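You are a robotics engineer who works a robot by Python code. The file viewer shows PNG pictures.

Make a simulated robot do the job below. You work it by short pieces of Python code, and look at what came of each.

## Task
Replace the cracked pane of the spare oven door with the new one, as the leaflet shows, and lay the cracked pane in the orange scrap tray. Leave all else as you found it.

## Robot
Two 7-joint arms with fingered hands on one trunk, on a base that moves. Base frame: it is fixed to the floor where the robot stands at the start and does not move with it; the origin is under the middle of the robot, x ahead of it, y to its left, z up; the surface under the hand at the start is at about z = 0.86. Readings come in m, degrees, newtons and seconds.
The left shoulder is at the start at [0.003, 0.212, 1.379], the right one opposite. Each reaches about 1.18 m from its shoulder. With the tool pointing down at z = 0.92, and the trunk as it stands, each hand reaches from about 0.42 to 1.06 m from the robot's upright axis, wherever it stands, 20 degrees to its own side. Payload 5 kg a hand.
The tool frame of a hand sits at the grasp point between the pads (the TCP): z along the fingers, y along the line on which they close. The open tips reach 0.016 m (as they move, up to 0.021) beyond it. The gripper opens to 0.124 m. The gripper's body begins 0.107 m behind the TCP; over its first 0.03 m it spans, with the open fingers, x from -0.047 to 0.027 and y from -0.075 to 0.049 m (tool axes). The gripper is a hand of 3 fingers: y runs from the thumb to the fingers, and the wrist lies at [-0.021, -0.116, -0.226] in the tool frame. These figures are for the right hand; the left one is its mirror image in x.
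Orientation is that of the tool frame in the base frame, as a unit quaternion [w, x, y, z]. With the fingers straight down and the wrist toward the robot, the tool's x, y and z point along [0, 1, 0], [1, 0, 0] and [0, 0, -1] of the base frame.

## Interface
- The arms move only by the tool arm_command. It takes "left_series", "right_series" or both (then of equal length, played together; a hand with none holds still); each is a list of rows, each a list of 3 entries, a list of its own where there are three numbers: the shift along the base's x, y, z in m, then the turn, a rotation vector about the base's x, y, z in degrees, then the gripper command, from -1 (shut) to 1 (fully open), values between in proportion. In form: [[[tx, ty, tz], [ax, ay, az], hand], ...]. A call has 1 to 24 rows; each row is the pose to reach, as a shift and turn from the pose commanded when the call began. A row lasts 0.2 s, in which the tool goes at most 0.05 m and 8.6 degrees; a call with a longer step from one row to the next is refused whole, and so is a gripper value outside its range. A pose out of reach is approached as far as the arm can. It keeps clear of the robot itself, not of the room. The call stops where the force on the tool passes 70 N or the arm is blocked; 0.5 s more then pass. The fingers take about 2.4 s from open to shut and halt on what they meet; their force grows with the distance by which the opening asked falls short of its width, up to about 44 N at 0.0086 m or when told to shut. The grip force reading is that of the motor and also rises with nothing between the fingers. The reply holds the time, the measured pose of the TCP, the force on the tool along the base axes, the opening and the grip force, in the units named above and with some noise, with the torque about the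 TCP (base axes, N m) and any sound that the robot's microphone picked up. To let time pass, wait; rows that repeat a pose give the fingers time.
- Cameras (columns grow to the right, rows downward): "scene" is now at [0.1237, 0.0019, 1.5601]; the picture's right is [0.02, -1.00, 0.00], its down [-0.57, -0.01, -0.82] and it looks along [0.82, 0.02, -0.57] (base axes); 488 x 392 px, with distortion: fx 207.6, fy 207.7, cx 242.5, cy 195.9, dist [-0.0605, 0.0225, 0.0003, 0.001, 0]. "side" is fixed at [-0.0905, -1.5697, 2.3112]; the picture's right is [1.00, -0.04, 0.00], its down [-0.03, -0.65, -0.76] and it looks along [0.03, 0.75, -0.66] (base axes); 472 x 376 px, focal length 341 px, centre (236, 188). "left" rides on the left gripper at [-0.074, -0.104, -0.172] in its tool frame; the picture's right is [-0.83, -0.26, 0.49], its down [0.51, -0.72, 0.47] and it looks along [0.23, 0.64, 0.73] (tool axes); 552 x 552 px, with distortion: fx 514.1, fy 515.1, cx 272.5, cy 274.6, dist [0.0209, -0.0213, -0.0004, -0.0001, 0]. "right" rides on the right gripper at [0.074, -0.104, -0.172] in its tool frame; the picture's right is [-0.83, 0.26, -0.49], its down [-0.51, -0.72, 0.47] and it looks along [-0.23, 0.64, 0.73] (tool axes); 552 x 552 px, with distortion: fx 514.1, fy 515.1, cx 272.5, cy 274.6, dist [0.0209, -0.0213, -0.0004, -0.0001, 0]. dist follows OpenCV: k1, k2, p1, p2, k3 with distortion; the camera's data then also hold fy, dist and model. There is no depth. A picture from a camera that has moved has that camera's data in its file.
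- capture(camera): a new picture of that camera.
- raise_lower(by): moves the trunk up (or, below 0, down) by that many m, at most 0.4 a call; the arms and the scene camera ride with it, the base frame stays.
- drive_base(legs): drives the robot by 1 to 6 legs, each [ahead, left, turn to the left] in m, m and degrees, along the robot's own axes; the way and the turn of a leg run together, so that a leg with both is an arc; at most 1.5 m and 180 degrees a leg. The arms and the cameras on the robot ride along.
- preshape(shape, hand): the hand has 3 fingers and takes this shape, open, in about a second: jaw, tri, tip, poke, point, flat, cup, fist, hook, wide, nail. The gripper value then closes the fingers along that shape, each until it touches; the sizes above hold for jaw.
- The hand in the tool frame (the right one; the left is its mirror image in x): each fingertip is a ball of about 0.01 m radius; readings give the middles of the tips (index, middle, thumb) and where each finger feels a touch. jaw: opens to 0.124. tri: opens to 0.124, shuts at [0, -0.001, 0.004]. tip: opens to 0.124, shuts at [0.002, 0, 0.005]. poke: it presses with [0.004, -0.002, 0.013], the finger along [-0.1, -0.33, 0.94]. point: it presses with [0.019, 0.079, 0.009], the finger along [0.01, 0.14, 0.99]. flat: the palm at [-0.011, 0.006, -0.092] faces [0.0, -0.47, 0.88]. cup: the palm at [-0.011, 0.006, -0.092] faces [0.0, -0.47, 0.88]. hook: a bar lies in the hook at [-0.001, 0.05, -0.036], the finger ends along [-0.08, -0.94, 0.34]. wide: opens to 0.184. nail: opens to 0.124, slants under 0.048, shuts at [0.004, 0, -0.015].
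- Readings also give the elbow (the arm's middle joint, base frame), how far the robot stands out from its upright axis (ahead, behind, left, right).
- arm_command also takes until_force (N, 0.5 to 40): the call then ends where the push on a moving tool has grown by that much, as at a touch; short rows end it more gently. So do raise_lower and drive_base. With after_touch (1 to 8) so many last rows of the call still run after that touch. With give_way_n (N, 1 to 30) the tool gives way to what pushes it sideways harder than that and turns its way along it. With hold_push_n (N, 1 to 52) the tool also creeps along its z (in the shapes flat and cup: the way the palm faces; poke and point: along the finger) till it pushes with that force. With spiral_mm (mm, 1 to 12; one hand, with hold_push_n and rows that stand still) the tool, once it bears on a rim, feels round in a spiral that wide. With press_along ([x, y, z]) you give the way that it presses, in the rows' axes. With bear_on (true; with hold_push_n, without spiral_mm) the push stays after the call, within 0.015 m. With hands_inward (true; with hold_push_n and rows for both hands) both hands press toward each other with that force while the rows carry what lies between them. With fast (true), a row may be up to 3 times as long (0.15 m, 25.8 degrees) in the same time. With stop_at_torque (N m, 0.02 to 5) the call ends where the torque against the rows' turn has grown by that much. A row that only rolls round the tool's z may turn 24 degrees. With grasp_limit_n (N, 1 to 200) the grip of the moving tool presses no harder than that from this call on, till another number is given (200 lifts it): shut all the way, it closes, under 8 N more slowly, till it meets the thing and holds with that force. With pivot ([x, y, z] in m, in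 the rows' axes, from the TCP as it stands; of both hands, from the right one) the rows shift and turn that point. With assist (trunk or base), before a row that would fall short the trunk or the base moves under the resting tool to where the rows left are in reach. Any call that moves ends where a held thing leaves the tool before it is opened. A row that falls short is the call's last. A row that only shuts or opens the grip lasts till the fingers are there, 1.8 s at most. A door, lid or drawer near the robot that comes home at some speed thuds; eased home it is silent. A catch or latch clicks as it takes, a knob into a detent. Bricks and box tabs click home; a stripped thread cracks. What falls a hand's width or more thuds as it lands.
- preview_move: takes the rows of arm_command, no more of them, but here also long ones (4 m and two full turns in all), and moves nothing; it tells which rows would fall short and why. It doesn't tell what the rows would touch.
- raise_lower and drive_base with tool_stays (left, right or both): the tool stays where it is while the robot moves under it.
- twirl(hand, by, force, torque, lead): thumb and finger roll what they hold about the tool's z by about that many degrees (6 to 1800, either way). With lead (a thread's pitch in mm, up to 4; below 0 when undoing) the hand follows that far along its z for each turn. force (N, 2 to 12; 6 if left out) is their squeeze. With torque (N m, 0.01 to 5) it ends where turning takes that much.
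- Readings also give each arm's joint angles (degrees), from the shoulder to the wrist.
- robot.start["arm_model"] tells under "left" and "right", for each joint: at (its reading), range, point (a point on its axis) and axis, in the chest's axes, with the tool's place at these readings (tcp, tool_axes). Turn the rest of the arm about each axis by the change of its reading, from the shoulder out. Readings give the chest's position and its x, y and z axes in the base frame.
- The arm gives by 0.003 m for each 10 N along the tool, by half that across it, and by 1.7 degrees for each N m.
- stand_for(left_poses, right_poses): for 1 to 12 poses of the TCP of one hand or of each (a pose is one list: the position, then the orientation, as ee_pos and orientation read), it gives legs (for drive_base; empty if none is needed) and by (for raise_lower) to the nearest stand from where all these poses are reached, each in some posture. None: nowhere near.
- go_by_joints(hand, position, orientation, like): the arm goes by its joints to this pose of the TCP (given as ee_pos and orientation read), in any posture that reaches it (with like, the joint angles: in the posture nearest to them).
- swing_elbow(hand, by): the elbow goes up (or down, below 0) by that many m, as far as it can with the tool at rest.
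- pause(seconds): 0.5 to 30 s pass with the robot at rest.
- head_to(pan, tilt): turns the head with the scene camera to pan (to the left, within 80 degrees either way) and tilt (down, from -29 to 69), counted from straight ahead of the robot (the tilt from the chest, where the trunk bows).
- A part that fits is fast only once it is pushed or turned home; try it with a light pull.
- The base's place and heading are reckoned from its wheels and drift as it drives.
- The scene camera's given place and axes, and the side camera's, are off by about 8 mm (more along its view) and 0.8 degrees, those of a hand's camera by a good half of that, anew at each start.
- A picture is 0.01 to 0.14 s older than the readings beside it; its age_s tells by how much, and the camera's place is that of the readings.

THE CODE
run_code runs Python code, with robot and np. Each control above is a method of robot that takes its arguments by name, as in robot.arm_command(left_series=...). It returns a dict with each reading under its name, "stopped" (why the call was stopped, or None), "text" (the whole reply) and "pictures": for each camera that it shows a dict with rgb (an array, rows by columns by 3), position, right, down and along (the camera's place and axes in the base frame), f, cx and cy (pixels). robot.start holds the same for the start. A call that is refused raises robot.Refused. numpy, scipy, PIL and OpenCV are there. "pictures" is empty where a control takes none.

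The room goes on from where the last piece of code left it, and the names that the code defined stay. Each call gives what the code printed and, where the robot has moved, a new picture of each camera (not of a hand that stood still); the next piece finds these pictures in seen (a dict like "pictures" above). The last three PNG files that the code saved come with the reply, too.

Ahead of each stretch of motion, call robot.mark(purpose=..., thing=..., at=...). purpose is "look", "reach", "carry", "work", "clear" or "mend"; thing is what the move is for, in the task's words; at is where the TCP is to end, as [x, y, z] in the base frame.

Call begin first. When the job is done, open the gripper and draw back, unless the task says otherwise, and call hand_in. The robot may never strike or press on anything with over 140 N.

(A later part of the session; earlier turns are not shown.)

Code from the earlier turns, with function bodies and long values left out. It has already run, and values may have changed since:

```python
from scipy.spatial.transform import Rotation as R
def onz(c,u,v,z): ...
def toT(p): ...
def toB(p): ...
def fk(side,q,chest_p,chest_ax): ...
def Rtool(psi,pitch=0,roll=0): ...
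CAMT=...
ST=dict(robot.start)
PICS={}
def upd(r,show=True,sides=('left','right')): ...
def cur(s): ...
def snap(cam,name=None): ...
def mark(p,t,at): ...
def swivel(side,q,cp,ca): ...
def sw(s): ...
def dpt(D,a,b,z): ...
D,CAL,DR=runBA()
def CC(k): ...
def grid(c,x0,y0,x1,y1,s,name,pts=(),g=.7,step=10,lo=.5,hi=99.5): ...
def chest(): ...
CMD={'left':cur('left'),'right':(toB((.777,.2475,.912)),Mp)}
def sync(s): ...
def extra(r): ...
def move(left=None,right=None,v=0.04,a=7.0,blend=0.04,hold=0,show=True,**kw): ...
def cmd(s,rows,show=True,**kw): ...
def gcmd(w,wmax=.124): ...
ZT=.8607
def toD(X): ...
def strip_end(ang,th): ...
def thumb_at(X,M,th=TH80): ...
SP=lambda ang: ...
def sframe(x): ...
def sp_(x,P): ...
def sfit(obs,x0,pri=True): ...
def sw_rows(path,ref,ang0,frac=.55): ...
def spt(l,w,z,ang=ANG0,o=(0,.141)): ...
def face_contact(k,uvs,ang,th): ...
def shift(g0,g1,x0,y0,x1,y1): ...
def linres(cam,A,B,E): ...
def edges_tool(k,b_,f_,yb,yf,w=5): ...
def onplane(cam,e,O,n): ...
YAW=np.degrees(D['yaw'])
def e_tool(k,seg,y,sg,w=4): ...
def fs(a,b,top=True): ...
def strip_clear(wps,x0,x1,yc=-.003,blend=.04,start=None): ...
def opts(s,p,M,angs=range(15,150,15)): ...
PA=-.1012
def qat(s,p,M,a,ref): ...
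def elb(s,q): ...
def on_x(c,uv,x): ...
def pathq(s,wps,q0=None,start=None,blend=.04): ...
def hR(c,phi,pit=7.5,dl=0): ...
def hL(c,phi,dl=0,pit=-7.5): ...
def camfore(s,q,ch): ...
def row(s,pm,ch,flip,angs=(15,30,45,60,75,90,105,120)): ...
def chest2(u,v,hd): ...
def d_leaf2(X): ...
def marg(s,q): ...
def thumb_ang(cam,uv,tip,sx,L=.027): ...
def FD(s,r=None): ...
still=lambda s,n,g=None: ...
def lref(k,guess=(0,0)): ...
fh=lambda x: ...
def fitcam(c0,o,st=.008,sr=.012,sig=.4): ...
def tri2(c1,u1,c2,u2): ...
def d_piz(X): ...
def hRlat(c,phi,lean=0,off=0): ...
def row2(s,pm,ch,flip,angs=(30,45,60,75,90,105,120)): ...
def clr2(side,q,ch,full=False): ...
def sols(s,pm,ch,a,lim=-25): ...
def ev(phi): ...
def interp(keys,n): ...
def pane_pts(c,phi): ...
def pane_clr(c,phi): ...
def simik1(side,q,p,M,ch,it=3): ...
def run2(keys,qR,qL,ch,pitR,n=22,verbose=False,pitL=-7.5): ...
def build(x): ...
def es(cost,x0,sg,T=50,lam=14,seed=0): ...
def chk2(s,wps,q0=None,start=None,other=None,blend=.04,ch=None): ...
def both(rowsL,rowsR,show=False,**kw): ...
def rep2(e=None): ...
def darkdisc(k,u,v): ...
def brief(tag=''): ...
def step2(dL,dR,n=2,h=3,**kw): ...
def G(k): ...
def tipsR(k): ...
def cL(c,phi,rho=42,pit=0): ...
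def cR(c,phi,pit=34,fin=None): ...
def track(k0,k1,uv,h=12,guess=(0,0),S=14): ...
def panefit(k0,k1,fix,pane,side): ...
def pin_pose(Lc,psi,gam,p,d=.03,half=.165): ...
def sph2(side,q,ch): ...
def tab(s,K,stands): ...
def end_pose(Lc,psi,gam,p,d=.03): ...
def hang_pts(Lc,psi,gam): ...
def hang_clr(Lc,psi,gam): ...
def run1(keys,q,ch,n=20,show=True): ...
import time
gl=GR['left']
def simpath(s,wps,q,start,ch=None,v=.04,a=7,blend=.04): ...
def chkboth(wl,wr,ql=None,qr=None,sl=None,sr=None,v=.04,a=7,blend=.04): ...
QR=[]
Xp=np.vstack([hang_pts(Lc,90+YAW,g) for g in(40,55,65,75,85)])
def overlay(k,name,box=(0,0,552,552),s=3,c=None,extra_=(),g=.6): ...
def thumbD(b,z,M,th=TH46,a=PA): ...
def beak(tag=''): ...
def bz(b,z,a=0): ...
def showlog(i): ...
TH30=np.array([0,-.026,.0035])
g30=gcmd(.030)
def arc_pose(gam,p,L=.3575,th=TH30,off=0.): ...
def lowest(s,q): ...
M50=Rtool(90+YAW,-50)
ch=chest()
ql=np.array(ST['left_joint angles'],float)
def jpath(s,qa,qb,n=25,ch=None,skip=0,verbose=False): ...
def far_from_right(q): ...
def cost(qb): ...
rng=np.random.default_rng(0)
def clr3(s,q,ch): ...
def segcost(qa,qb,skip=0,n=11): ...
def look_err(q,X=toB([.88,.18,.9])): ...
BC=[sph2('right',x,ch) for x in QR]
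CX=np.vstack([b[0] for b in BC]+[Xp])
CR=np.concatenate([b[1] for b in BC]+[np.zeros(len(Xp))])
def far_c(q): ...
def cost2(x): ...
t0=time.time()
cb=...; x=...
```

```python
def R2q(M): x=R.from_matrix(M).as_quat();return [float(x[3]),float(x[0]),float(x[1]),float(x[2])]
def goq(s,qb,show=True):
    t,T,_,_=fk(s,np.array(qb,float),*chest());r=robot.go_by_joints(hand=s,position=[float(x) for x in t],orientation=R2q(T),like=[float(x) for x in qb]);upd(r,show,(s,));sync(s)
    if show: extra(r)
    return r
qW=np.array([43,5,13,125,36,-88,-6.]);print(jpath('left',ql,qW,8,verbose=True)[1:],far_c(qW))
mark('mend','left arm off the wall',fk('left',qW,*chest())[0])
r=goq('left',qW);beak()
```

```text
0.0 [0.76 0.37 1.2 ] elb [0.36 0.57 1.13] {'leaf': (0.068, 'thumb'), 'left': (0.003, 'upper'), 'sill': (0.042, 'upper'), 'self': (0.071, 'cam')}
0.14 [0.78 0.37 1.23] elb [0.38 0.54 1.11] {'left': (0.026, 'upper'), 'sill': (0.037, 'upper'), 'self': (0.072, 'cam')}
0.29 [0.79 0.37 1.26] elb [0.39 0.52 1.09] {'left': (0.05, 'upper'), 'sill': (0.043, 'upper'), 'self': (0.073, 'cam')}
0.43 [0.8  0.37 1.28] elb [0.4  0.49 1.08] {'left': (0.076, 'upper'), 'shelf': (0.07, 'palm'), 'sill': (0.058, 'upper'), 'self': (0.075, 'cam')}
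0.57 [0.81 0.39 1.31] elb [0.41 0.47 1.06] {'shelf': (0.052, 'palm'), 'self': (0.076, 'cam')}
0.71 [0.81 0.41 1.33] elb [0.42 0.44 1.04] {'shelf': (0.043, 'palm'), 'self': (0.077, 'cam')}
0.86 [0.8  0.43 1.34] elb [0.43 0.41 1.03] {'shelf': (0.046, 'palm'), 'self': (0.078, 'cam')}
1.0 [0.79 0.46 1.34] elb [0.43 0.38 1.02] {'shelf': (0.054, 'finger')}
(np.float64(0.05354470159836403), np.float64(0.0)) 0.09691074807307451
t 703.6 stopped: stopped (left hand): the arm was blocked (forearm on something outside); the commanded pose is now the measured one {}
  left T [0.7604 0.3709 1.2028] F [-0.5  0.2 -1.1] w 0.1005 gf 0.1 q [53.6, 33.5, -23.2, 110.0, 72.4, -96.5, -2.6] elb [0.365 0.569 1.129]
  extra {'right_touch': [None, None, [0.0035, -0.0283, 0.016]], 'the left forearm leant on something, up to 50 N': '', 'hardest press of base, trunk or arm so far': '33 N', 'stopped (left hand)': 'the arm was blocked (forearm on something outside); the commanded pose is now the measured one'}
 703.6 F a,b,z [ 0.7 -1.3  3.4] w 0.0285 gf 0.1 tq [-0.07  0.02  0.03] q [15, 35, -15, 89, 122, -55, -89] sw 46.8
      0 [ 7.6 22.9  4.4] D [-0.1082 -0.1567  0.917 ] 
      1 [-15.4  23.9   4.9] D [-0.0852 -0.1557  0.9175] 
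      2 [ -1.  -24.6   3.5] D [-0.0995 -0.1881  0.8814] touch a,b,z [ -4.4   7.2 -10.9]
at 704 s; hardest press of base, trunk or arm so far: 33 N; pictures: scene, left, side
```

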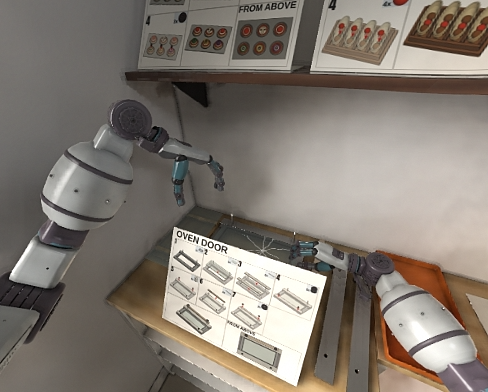

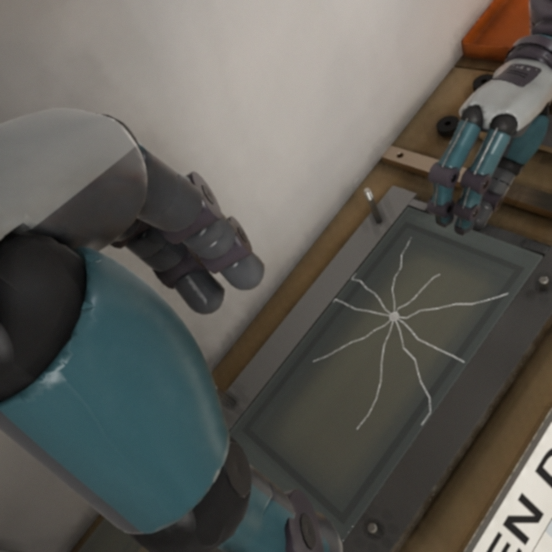

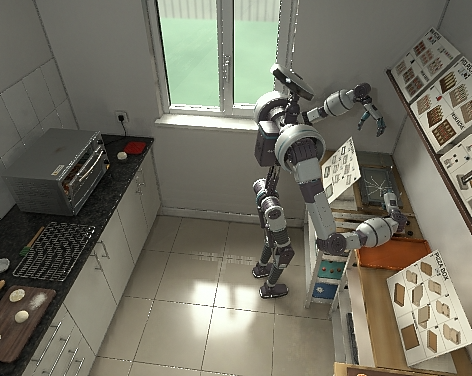

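```python
print(ST['text'][:1500])
ch=chest();ql=np.array(ST['left_joint angles'],float);p0,M0=CMD['left']
def simrows(s,pl,q,ch=None):
    ch=ch or chest();Q=[]
    for p,M,_ in pl: q=simik1(s,q,p,M,ch);Q.append(q)
    return np.array(Q)
def ev1(x,verbose=False):
    wp=[(p0+toB(x[:3]),R.from_rotvec(toB(x[3:]),degrees=True).as_matrix()@M0,gl)];n=8
    pl=[(p0+toB(x[:3])*f,R.from_rotvec(toB(x[3:])*f,degrees=True).as_matrix()@M0,gl) for f in np.linspace(0,1,n+1)[1:]]
    Q=simrows('left',pl,ql,ch);c=0;vs=[toT(elb('left',q))[1] for q in Q]
    for i,q in enumerate(Q):
        o=clr3('left',q,ch);need={k:.05 for k in o};need['left']=min(.06,.003+.016*(i+1));c+=sum(max(0,need[k]-v[0]) for k,v in o.items())/n*3
        if verbose: print(toT(pl[i][0]).round(2),q.round().astype(int).tolist(),round(swivel('left',q,*ch)),toT(elb('left',q)).round(3),{k:v for k,v in o.items() if v[0]<.07})
    q=Q[-1];c+=max(0,.06-far_c(q))+.002*max(0,abs(q[5])-78)+.002*max(0,22-marg('left',q))+.03*np.linalg.norm(x[:3])+1e-4*np.linalg.norm(x[3:])
    if verbose: print('far',far_c(q),'look',look_err(q))
    return c
best=None;t0=time.time()
while time.time()-t0<15:
    x=np.r_[rng.uniform([-.2,-.35,-.05],[.12,.1,.3]),rng.normal(0,25,3)];c_=ev1(x)
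    if best is None or c_<best[0]: best=(c_,x)
while time.time()-t0<45:
    x=best[1]+rng.normal(0,1,6)*np.array([.01]*3+[2]*3)*rng.choice([.5,1.5,4]);c_=ev1(x)
    if c_<best[0]: best=(c_,x)
print(best);ev1(best[1],True);XL=best[1]
```

```text
clock: 703.6
left_ee_pos: [0.8133, 0.2332, 1.2028]
left_orientation: [0.03, 0.91, 0.411, -0.048]
left_force: [-0.5, 0.3, -1.1]
left_wrist_torque: [-0.01, 0.0, 0.01]
left_grip_width: 0.1005
left_gripper_force: 0.1
left_shape: jaw
left_fingertips: [[-0.0087, 0.0594, 0.0045], [0.0155, 0.0604, 0.0048], [0.0001, -0.0614, 0.0046]]
left_joint angles: [53.6, 33.5, -23.2, 110.0, 72.4, -96.5, -2.6]
left_elbow: [0.4583, 0.4968, 1.1292]
right_ee_pos: [0.8741, -0.0746, 0.9024]
right_orientation: [0.044, 0.089, 0.903, 0.418]
right_force: [0.4, -1.4, 3.4]
right_wrist_torque: [-0.07, 0.03, 0.03]
right_grip_width: 0.0285
right_gripper_force: 0.1
right_shape: jaw
right_fingertips: [[0.0076, 0.0229, 0.0044], [-0.0154, 0.0239, 0.0049], [-0.001, -0.0246, 0.0035]]
right_touch: [-, -, [0.0035, -0.0283, 0.016]]
right_joint angles: [15.4, 35.1, -14.7, 88.6, 122.5, -55.4, -88.7]
right_elbow: [0.4324, -0.4708, 0.9945]
the left forearm leant on something, up to 50 N
trunk travel left (down, up): [-0.565, -0.001]
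robot x, y, heading: [0.2298, -0.0213, 12.0]
stands out: [0.698, 0.26, 0.555, 0.568]
chest position: [0.216, -0.0307, 1.3829]
chest axes: [[0.9726, 0.2064, -0.1074], [-0.2074, 0.9783, 0.0019], [0.1055, 0.0204, 0.9942]]
head pan, tilt: [1.1, 34.8]
hardest press of base, trunk or arm so far: 33 N
stops so far: 5
stopped (left hand): the arm was blocked (forearm on something outside); the commanded pose is now the measured one
(np.float64(0.018541238198862532), array([ -0.0419,  -0.3755,   0.2483, -44.4479, -11.832 , -19.0756]))
[0.76 0.32 1.23] [54, 30, -22, 112, 76, -96, 1] 37 [0.381 0.55  1.126] {'left': (0.019, 'upper'), 'sill': (0.05, 'upper')}
[0.75 0.28 1.26] [55, 27, -21, 114, 79, -95, 5] 34 [0.402 0.532 1.122] {'left': (0.037, 'upper'), 'sill': (0.062, 'upper')}
[0.74 0.23 1.3 ] [56, 23, -20, 116, 81, -94, 8] 31 [0.424 0.511 1.118] {'left': (0.058, 'upper')}
[0.74 0.18 1.33] [56, 19, -20, 117, 82, -91, 12] 28 [0.447 0.486 1.115] {'shelf': (0.06, 'palm')}
[0.73 0.14 1.36] [57, 15, -20, 118, 82, -89, 15] 26 [0.469 0.458 1.113] {'shelf': (0.051, 'palm')}
[0.73 0.09 1.39] [57, 10, -21, 119, 82, -86, 17] 23 [0.49  0.426 1.111] {'shelf': (0.051, 'finger')}
[0.72 0.04 1.42] [58, 6, -22, 119, 81, -82, 19] 21 [0.51  0.391 1.111] {'shelf': (0.05, 'finger')}
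[ 0.72 -0.    1.45] [58, 1, -23, 119, 80, -78, 21] 19 [0.528 0.353 1.112] {'leaf': (0.057, 'upper'), 'shelf': (0.056, 'finger')}
far 0.1275654170124032 look 68.63284502980717
at 704 s; hardest press of base, trunk or arm so far: 33 N; pictures: none, as the robot has not moved
```

```python
def ev1(x,verbose=False):
    n=6;pl=[(p0+toB(x[:3])*f,R.from_rotvec(toB(x[3:])*f,degrees=True).as_matrix()@M0,gl) for f in np.linspace(0,1,n+1)[1:]]
    Q=simrows('left',pl,ql,ch);c=0
    for i,q in enumerate(Q):
        o=clr3('left',q,ch);need={k:.045 for k in o};need['left']=min(.055,.003+.012*(i+1));c+=sum(max(0,need[k]-v[0]) for k,v in o.items())/n*4
        if verbose: print(toT(pl[i][0]).round(2),q.round().astype(int).tolist(),round(swivel('left',q,*ch)),toT(elb('left',q)).round(3),{k:v for k,v in o.items() if v[0]<.07})
    q=Q[-1];c+=.002*max(0,abs(q[5])-75)+.002*max(0,22-marg('left',q))+.08*np.linalg.norm(x[:3])+1e-4*np.linalg.norm(x[3:])+max(0,1.2-pl[-1][0][2])+max(0,.3-toT(pl[-1][0])[1])
    if verbose:
        print('far',far_c(q),'look',look_err(q))
        for a in(25,15,5):
            qa=qat('left',*pl[-1][:2],a,q);print(a,qa.round(),toT(elb('left',qa)).round(3),{k:v for k,v in clr3('left',qa,ch).items() if v[0]<.07})
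    return c
best=None;t0=time.time()
while time.time()-t0<10:
    x=np.r_[rng.uniform([-.05,-.1,-.02],[.18,.1,.15]),rng.normal(0,20,3)];c_=ev1(x)
    if best is None or c_<best[0]: best=(c_,x)
while time.time()-t0<30:
    x=best[1]+rng.normal(0,1,6)*np.array([.01]*3+[2]*3)*rng.choice([.5,1.5,4]);c_=ev1(x)
    if c_<best[0]: best=(c_,x)
print(best);ev1(best[1],True);XL=best[1]
```

```text
(np.float64(0.015621150354007724), array([  0.1523,  -0.0654,   0.017 , -12.8968, -18.6987,   3.0458]))
[0.79 0.36 1.21] [54, 31, -23, 108, 71, -93, -3] 38 [0.374 0.554 1.125] {'left': (0.015, 'upper'), 'sill': (0.045, 'upper')}
[0.81 0.35 1.21] [54, 29, -23, 107, 69, -90, -4] 36 [0.384 0.542 1.119] {'left': (0.027, 'upper'), 'sill': (0.047, 'upper')}
[0.84 0.34 1.21] [53, 27, -23, 105, 68, -86, -5] 35 [0.395 0.53  1.113] {'left': (0.039, 'upper'), 'shelf': (0.067, 'wrist'), 'sill': (0.053, 'upper')}
[0.86 0.33 1.21] [53, 25, -23, 103, 67, -83, -6] 33 [0.405 0.517 1.107] {'left': (0.052, 'upper'), 'shelf': (0.062, 'wrist'), 'sill': (0.06, 'upper')}
[0.89 0.32 1.22] [53, 23, -22, 101, 65, -79, -8] 32 [0.415 0.503 1.101] {'left': (0.066, 'upper'), 'shelf': (0.06, 'wrist')}
[0.91 0.31 1.22] [53, 21, -22, 99, 64, -75, -9] 30 [0.426 0.488 1.096] {'leaf': (0.065, 'fore'), 'shelf': (0.062, 'wrist')}
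far -0.01890829027478226 look 42.96060454659099
25 [ 52.  17. -18.  99.  62. -78. -11.] [0.435 0.464 1.083] {'leaf': (0.054, 'fore'), 'shelf': (0.061, 'wrist')}
15 [ 50.  10. -11.  99.  56. -85. -15.] [0.453 0.415 1.063] {'leaf': (0.038, 'fore'), 'shelf': (0.059, 'wrist'), 'self': (0.067, 'cam')}
5 [ 49.   3.  -4.  99.  50. -92. -20.] [0.473 0.362 1.053] {'leaf': (0.028, 'fore'), 'shelf': (0.057, 'wrist'), 'self': (0.056, 'cam')}
at 704 s; hardest press of base, trunk or arm so far: 33 N; pictures: none, as the robot has not moved
```

```python
TH124=np.array([0,-.072,.002]);M8=Rtool(90+YAW,-8)
wl=[(p0+toB(XL[:3]),R.from_rotvec(toB(XL[3:]),degrees=True).as_matrix()@M0,gl)]
sync('right')
wr=[(thumbD(-.190,.903,M50,TH30),M50,g30),(thumbD(-.192,.908,M8,TH124),M8,1.),(thumbD(-.191,.890,M8,TH124),M8,1.)]
Q,E=chkboth(wl,wr,v=.02,a=5,blend=.01)
mark('mend','cracked pane',wr[-1][0])
r=move(left=wl,right=wr,v=.02,a=5,blend=.01,hold=2);beak();print(sw('left'));snap('right','R145');snap('left','L145')
```

```text
rows 12 arm-arm 0.227 {'left': ((0.017, 'left:upper'), 19, 30, [53, 21, -22, 99, 64, -75, -9]), 'right': ((0.06, 'self:cam'), 41, 61, [41, 43, -45, 98, 78, -56, -36])}
t 707.7 stopped: None {}
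  left T [0.9114 0.3063 1.2226] F [-0.   0.6  0.6] w 0.1005 gf 0.0 q [53.6, 21.1, -22.7, 99.5, 64.5, -75.0, -8.8] elb [0.428 0.493 1.097]
  right T [0.8755 0.1356 0.9079] F [ 0.1  0.3 -0.4] w 0.1187 gf 0.1 q [40.5, 42.5, -43.8, 98.4, 77.1, -57.3, -35.5] elb [ 0.642 -0.373  1.088]
  extra {'left_mean force': [0.0, 0.17, -0.14], 'right_mean force': [-0.02, -0.23, 0.15], 'the left forearm leant on something, up to 18 N': '', 'hardest press of base, trunk or arm so far': '33 N'}
 707.7 F a,b,z [ 0.  -0.2  0.2] w 0.1187 gf 0.1 tq [ 0.02 -0.02  0.  ] q [40, 42, -44, 98, 77, -57, -36] sw 60.0
      0 [ 9.1 69.   4.9] D [-0.109  -0.0486  0.9129] 
      1 [-15.5  71.8   4.9] D [-0.0844 -0.0459  0.9133] 
      2 [  0.4 -71.6   1.9] D [-0.1006 -0.1882  0.8958] 
30.6
at 708 s; hardest press of base, trunk or arm so far: 33 N; pictures: scene, right, left, side
```

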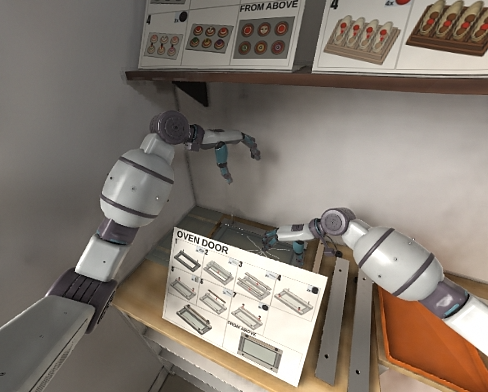

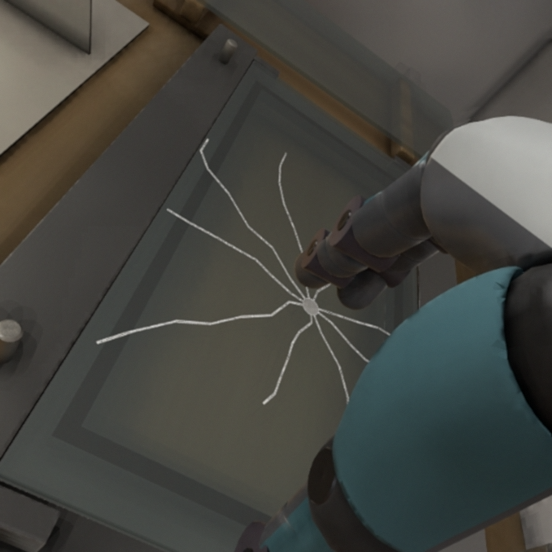

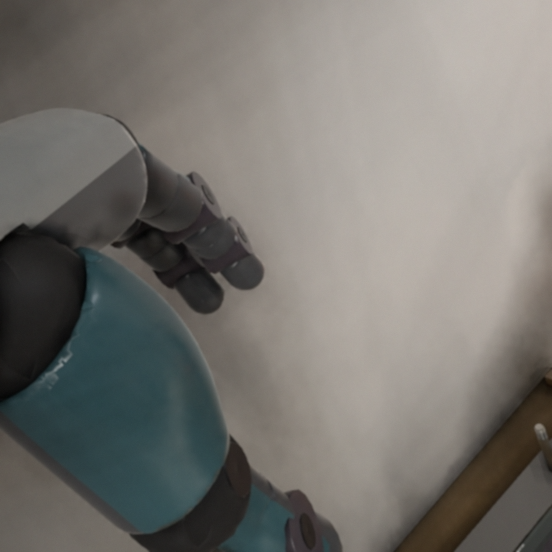

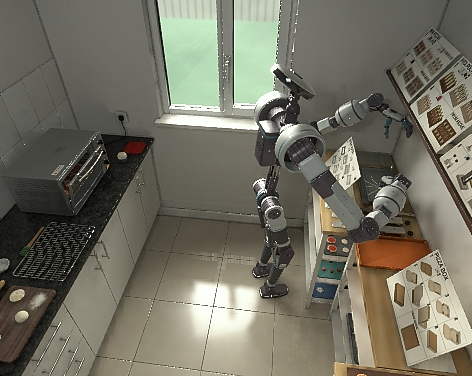

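```python
k=robot.capture(camera='right');print({a:b for a,b in k.items() if a not in('pictures','text')}.get('right_ee_pos'),ST['right_ee_pos'],CMD['right'][0])
ex=[(dpt(D,PA-.0825,-.174,.8847),dpt(D,PA+.0825,-.174,.8847),'lime')]
overlay('R145','a.png',(0,0,420,552),3,extra_=ex)
```

```text
None [0.8857, -0.0185, 0.9079] [ 0.8841 -0.0206  0.902 ]
at 708 s; hardest press of base, trunk or arm so far: 33 N; pictures: a.png
```

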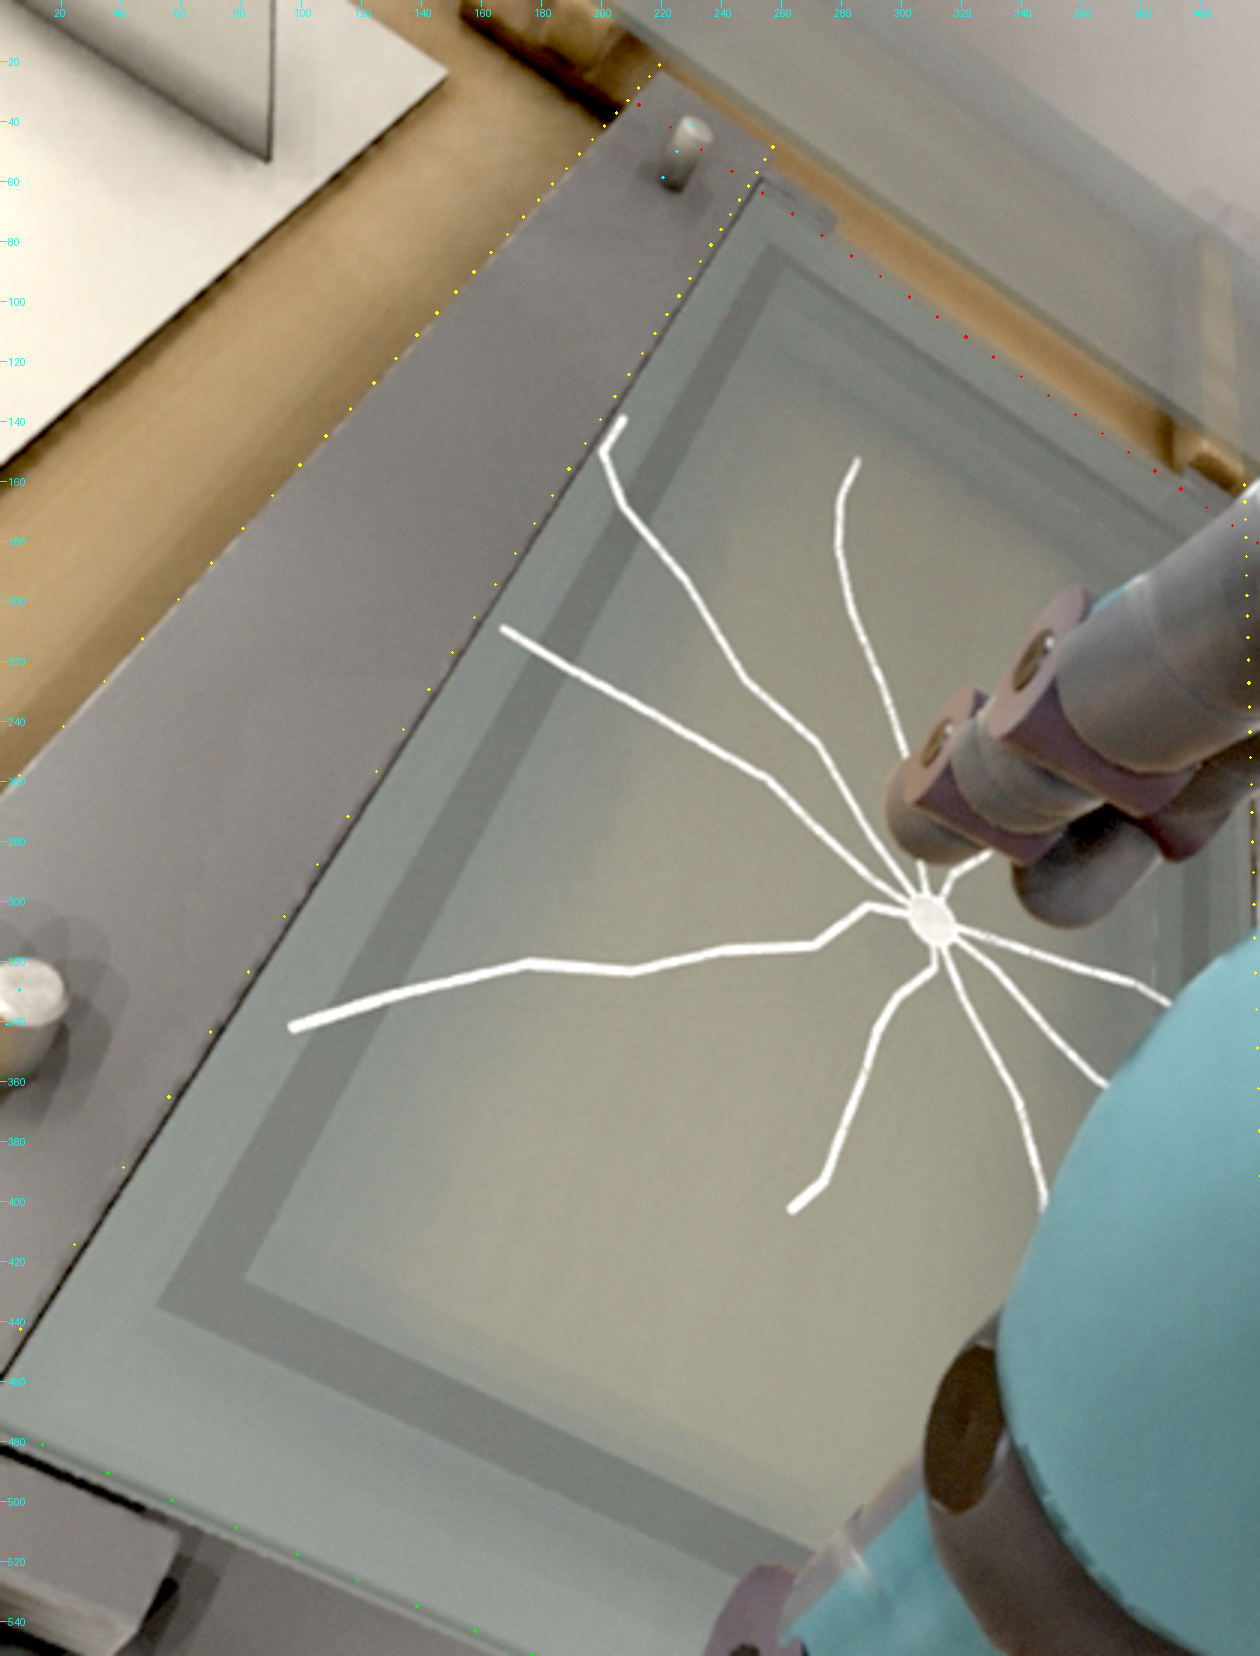

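```python
sync('right')
path=[(0,-.004),(.001,-.008),(.003,-.0115),(.004,-.0135),(.0045,-.0152)]
rows=[[bz(b,z),[0,0,0],1.] for b,z in path];rows+=[rows[-1]]*3
r=cmd('right',rows,show=False);print(r['stopped'],[k for k in r if 'leant' in k]);beak()
```

```text
None []
 709.3 F a,b,z [-0.2 -0.1  1. ] w 0.1187 gf 0.0 tq [-0.04  0.    0.  ] q [40, 42, -44, 97, 76, -57, -36] sw 59.8
      0 [ 9.1 69.   4.9] D [-0.1085 -0.0448  0.8995] 
      1 [-15.5  71.8   4.9] D [-0.0839 -0.0421  0.9   ] 
      2 [  0.4 -71.6   1.9] D [-0.1    -0.1844  0.8828] touch a,b,z [-0.4  4.2 -4.8]
at 709 s; hardest press of base, trunk or arm so far: 33 N; pictures: scene, right, side
```

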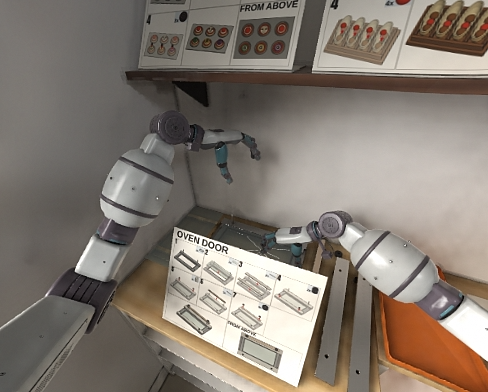

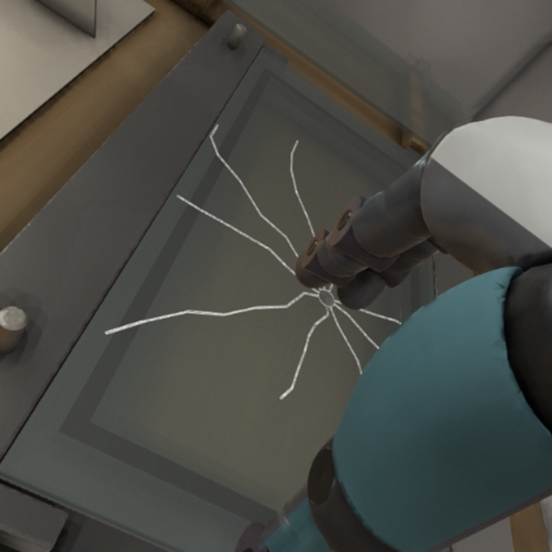

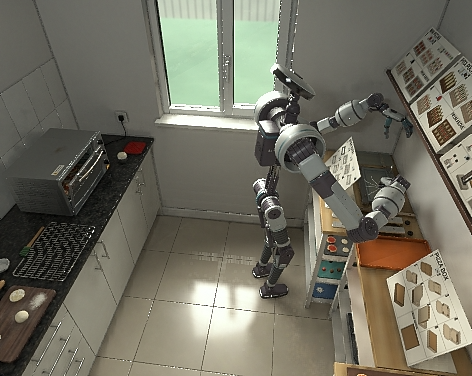

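```python
path=[(0,-.002),(.002,-.0025),(.005,-.0025),(.008,-.0025)]
rows=[[bz(b,z),[0,0,0],1.] for b,z in path];rows+=[rows[-1]]*3
mark('work','cracked pane',CMD['right'][0]+bz(.008,-.0025))
r=cmd('right',rows,show=False);print(r['stopped'],[k for k in r if 'leant' in k]);beak();snap('right','R146');overlay('R146','a.png',(0,0,420,552),3,extra_=ex)
```

```text
None []
 710.8 F a,b,z [-0.4 -1.9  1.1] w 0.1207 gf 0.0 tq [-0.07  0.04 -0.03] q [40, 41, -45, 97, 76, -56, -36] sw 59.2
      0 [ 9.1 69.   4.9] D [-0.1094 -0.0368  0.8962] 
      1 [-15.5  71.8   4.9] D [-0.0848 -0.0341  0.8967] 
      2 [  0.3 -80.4  -1.9] D [-0.1009 -0.1857  0.8822] touch a,b,z [-0.7 10.2 -0.1]
at 711 s; hardest press of base, trunk or arm so far: 33 N; pictures: scene, right, side, a.png
```

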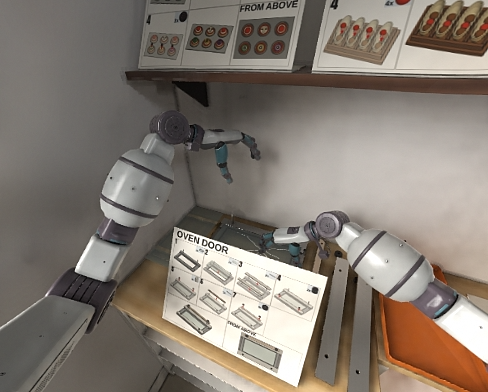

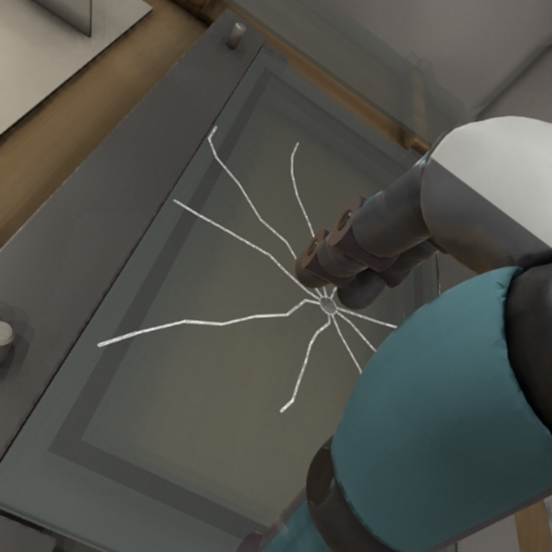

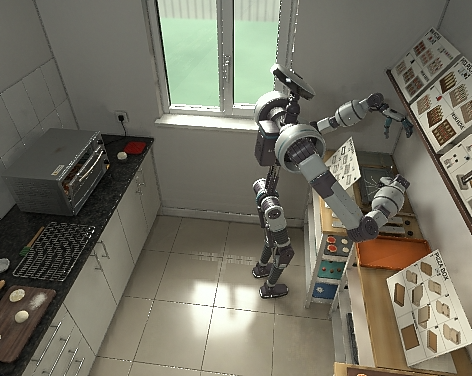

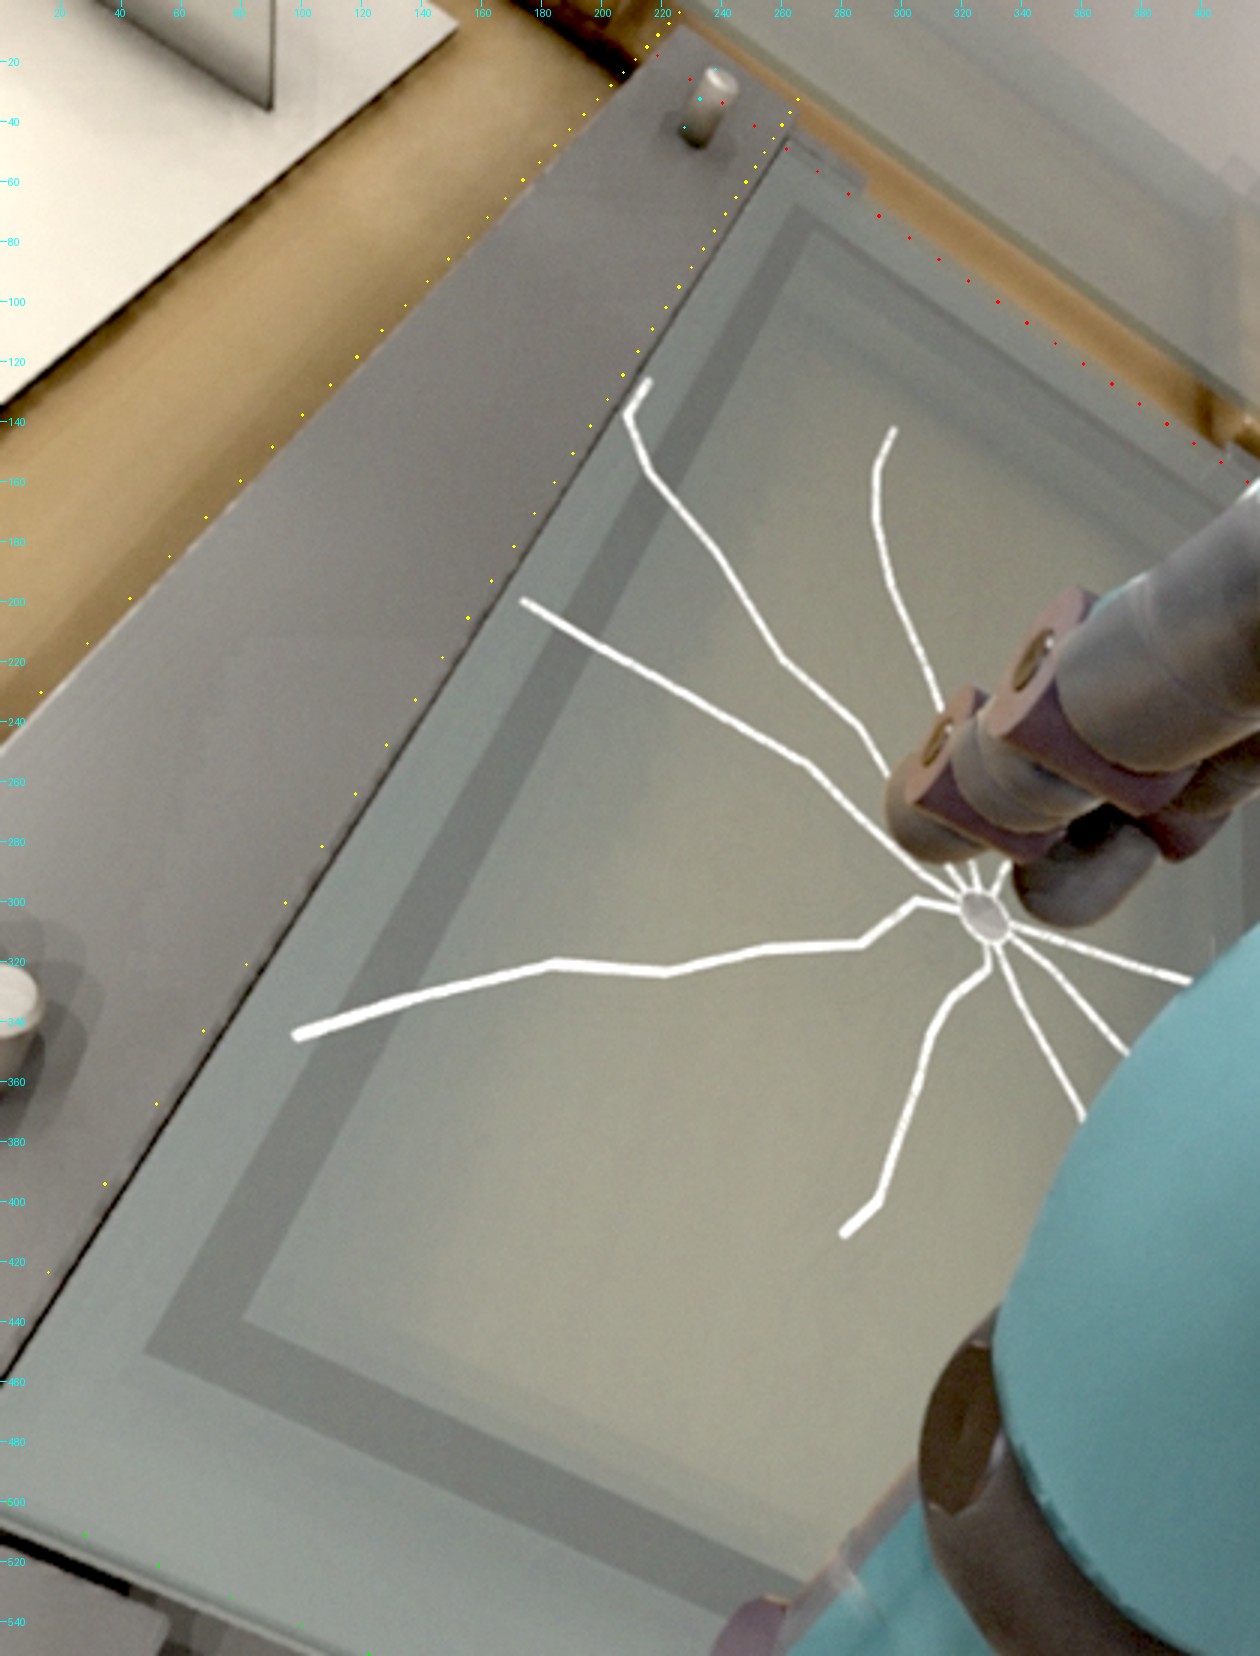

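```python
g113=gcmd(.113)
rows=[[bz(-.003,.001),[0,0,0],1.],[bz(-.005,.0015),[0,0,0],g113]];rows+=[rows[-1]]*4
r=cmd('right',rows,show=False);print(r['stopped'],[k for k in r if 'leant' in k]);beak();snap('right','R147');overlay('R147','a.png',(0,0,420,552),3,extra_=ex)
```

```text
None []
 712.5 F a,b,z [ 0.2 -5.2  2.4] w 0.1171 gf 7.8 tq [-0.29  0.   -0.08] q [40, 41, -44, 97, 76, -57, -36] sw 59.6
      0 [ 8.1 63.3  6.3] D [-0.1083 -0.0472  0.8952] 
      1 [-15.6  67.8   5.7] D [-0.0846 -0.043   0.8965] 
      2 [ -0.1 -71.1   1.5] D [-0.1006 -0.1811  0.8822] touch a,b,z [ 0.4  6.7 -1. ]
at 712 s; hardest press of base, trunk or arm so far: 33 N; pictures: scene, right, side, a.png
```

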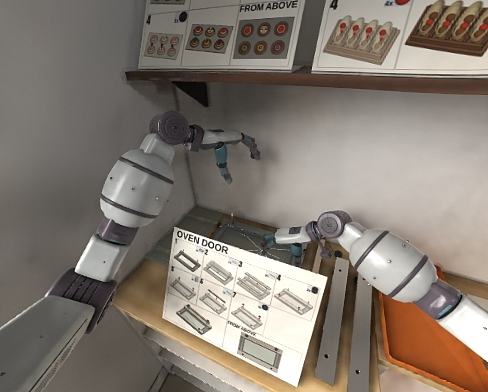

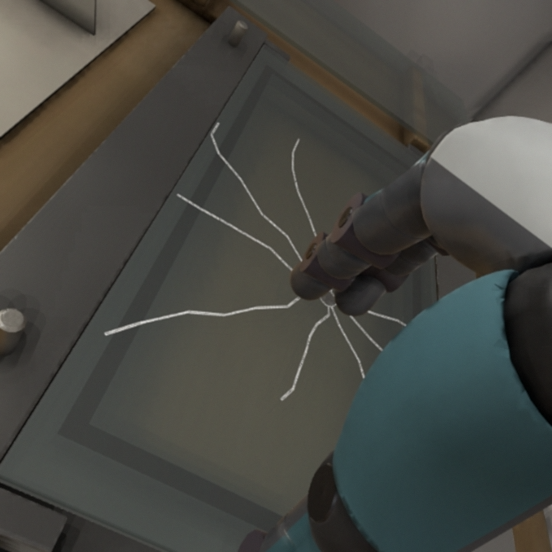

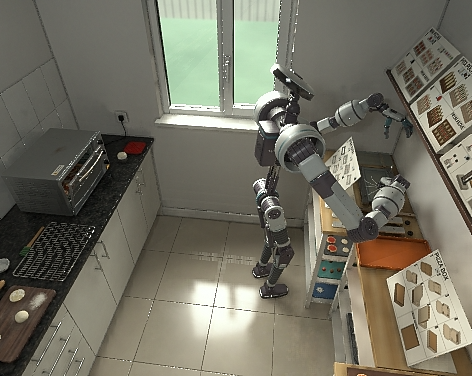

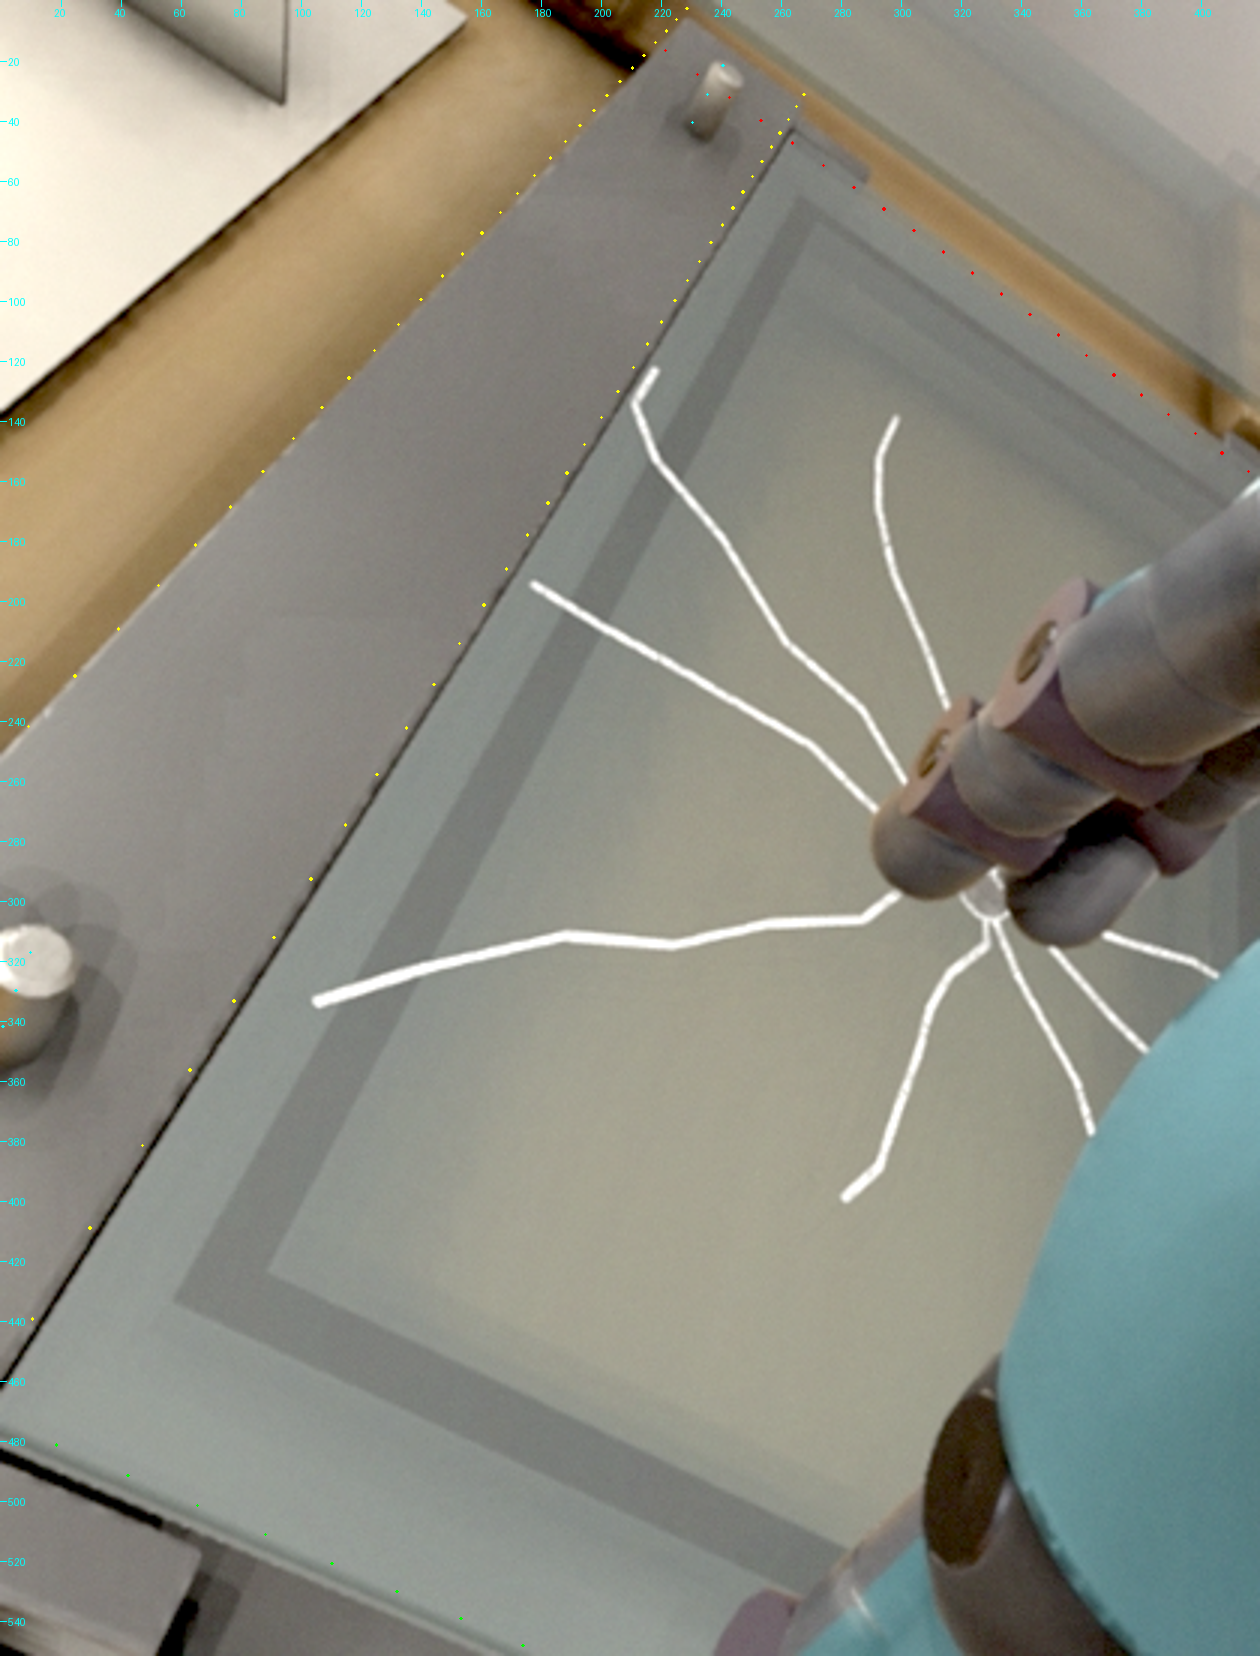

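```python
def prow(th,dp,db,dz,g,s='right',da=0):
    "turn by dp (deg, wrist outward) about the point th of the tool, and shift that point"
    p,M=CMD[s];rv=-M[:,0]*dp;Rm=R.from_rotvec(rv,degrees=True).as_matrix();c=M@th
    return [c-Rm@c+bz(db,dz,da),rv,g]
g104=gcmd(.104);th=np.array([0,-.069,.002])
rows=[prow(th,2,0,0,g113),prow(th,2,0,0,g104)];rows+=[rows[-1]]*4
r=cmd('right',rows,show=False);print(r['stopped'],[k for k in r if 'leant' in k]);beak();snap('right','R148');print(np.degrees(np.arcsin(cur('right')[1][2,1])))
```

```text
None []
 714.8 F a,b,z [-0.5 -9.   3.2] w 0.1054 gf 0.0 tq [-0.42  0.04 -0.03] q [40, 42, -44, 97, 77, -56, -37] sw 59.6
      0 [ 7.9 60.1  4.7] D [-0.1068 -0.0542  0.9009] 
      1 [-14.8  61.    4.5] D [-0.0841 -0.0535  0.9013] 
      2 [ -0.4 -68.2   3.1] D [-0.099  -0.1812  0.8821] touch a,b,z [-2.8  1.6 -2.9]
9.141773549028622
at 715 s; hardest press of base, trunk or arm so far: 33 N; pictures: scene, right, side
```

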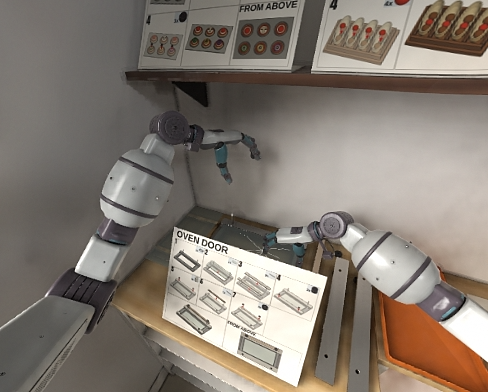

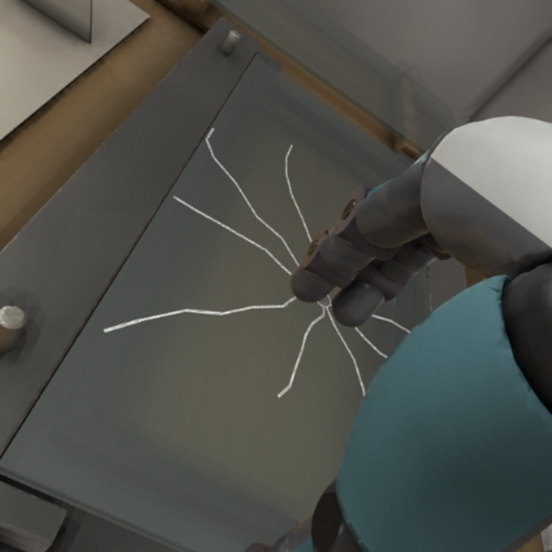

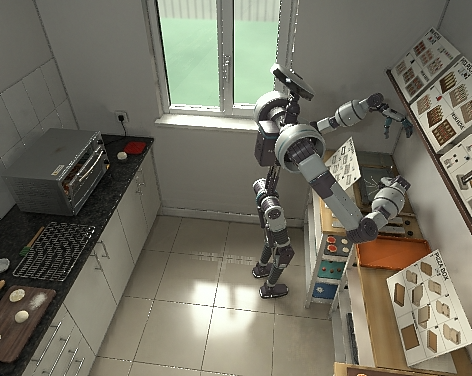

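```python
snap('right','R149')
grid(PICS['R147'],0,400,270,552,6,'a.png',g=.6);grid(PICS['R149'],0,400,270,552,6,'b.png',g=.6)
```

```text
at 715 s; hardest press of base, trunk or arm so far: 33 N; pictures: a.png, b.png
```

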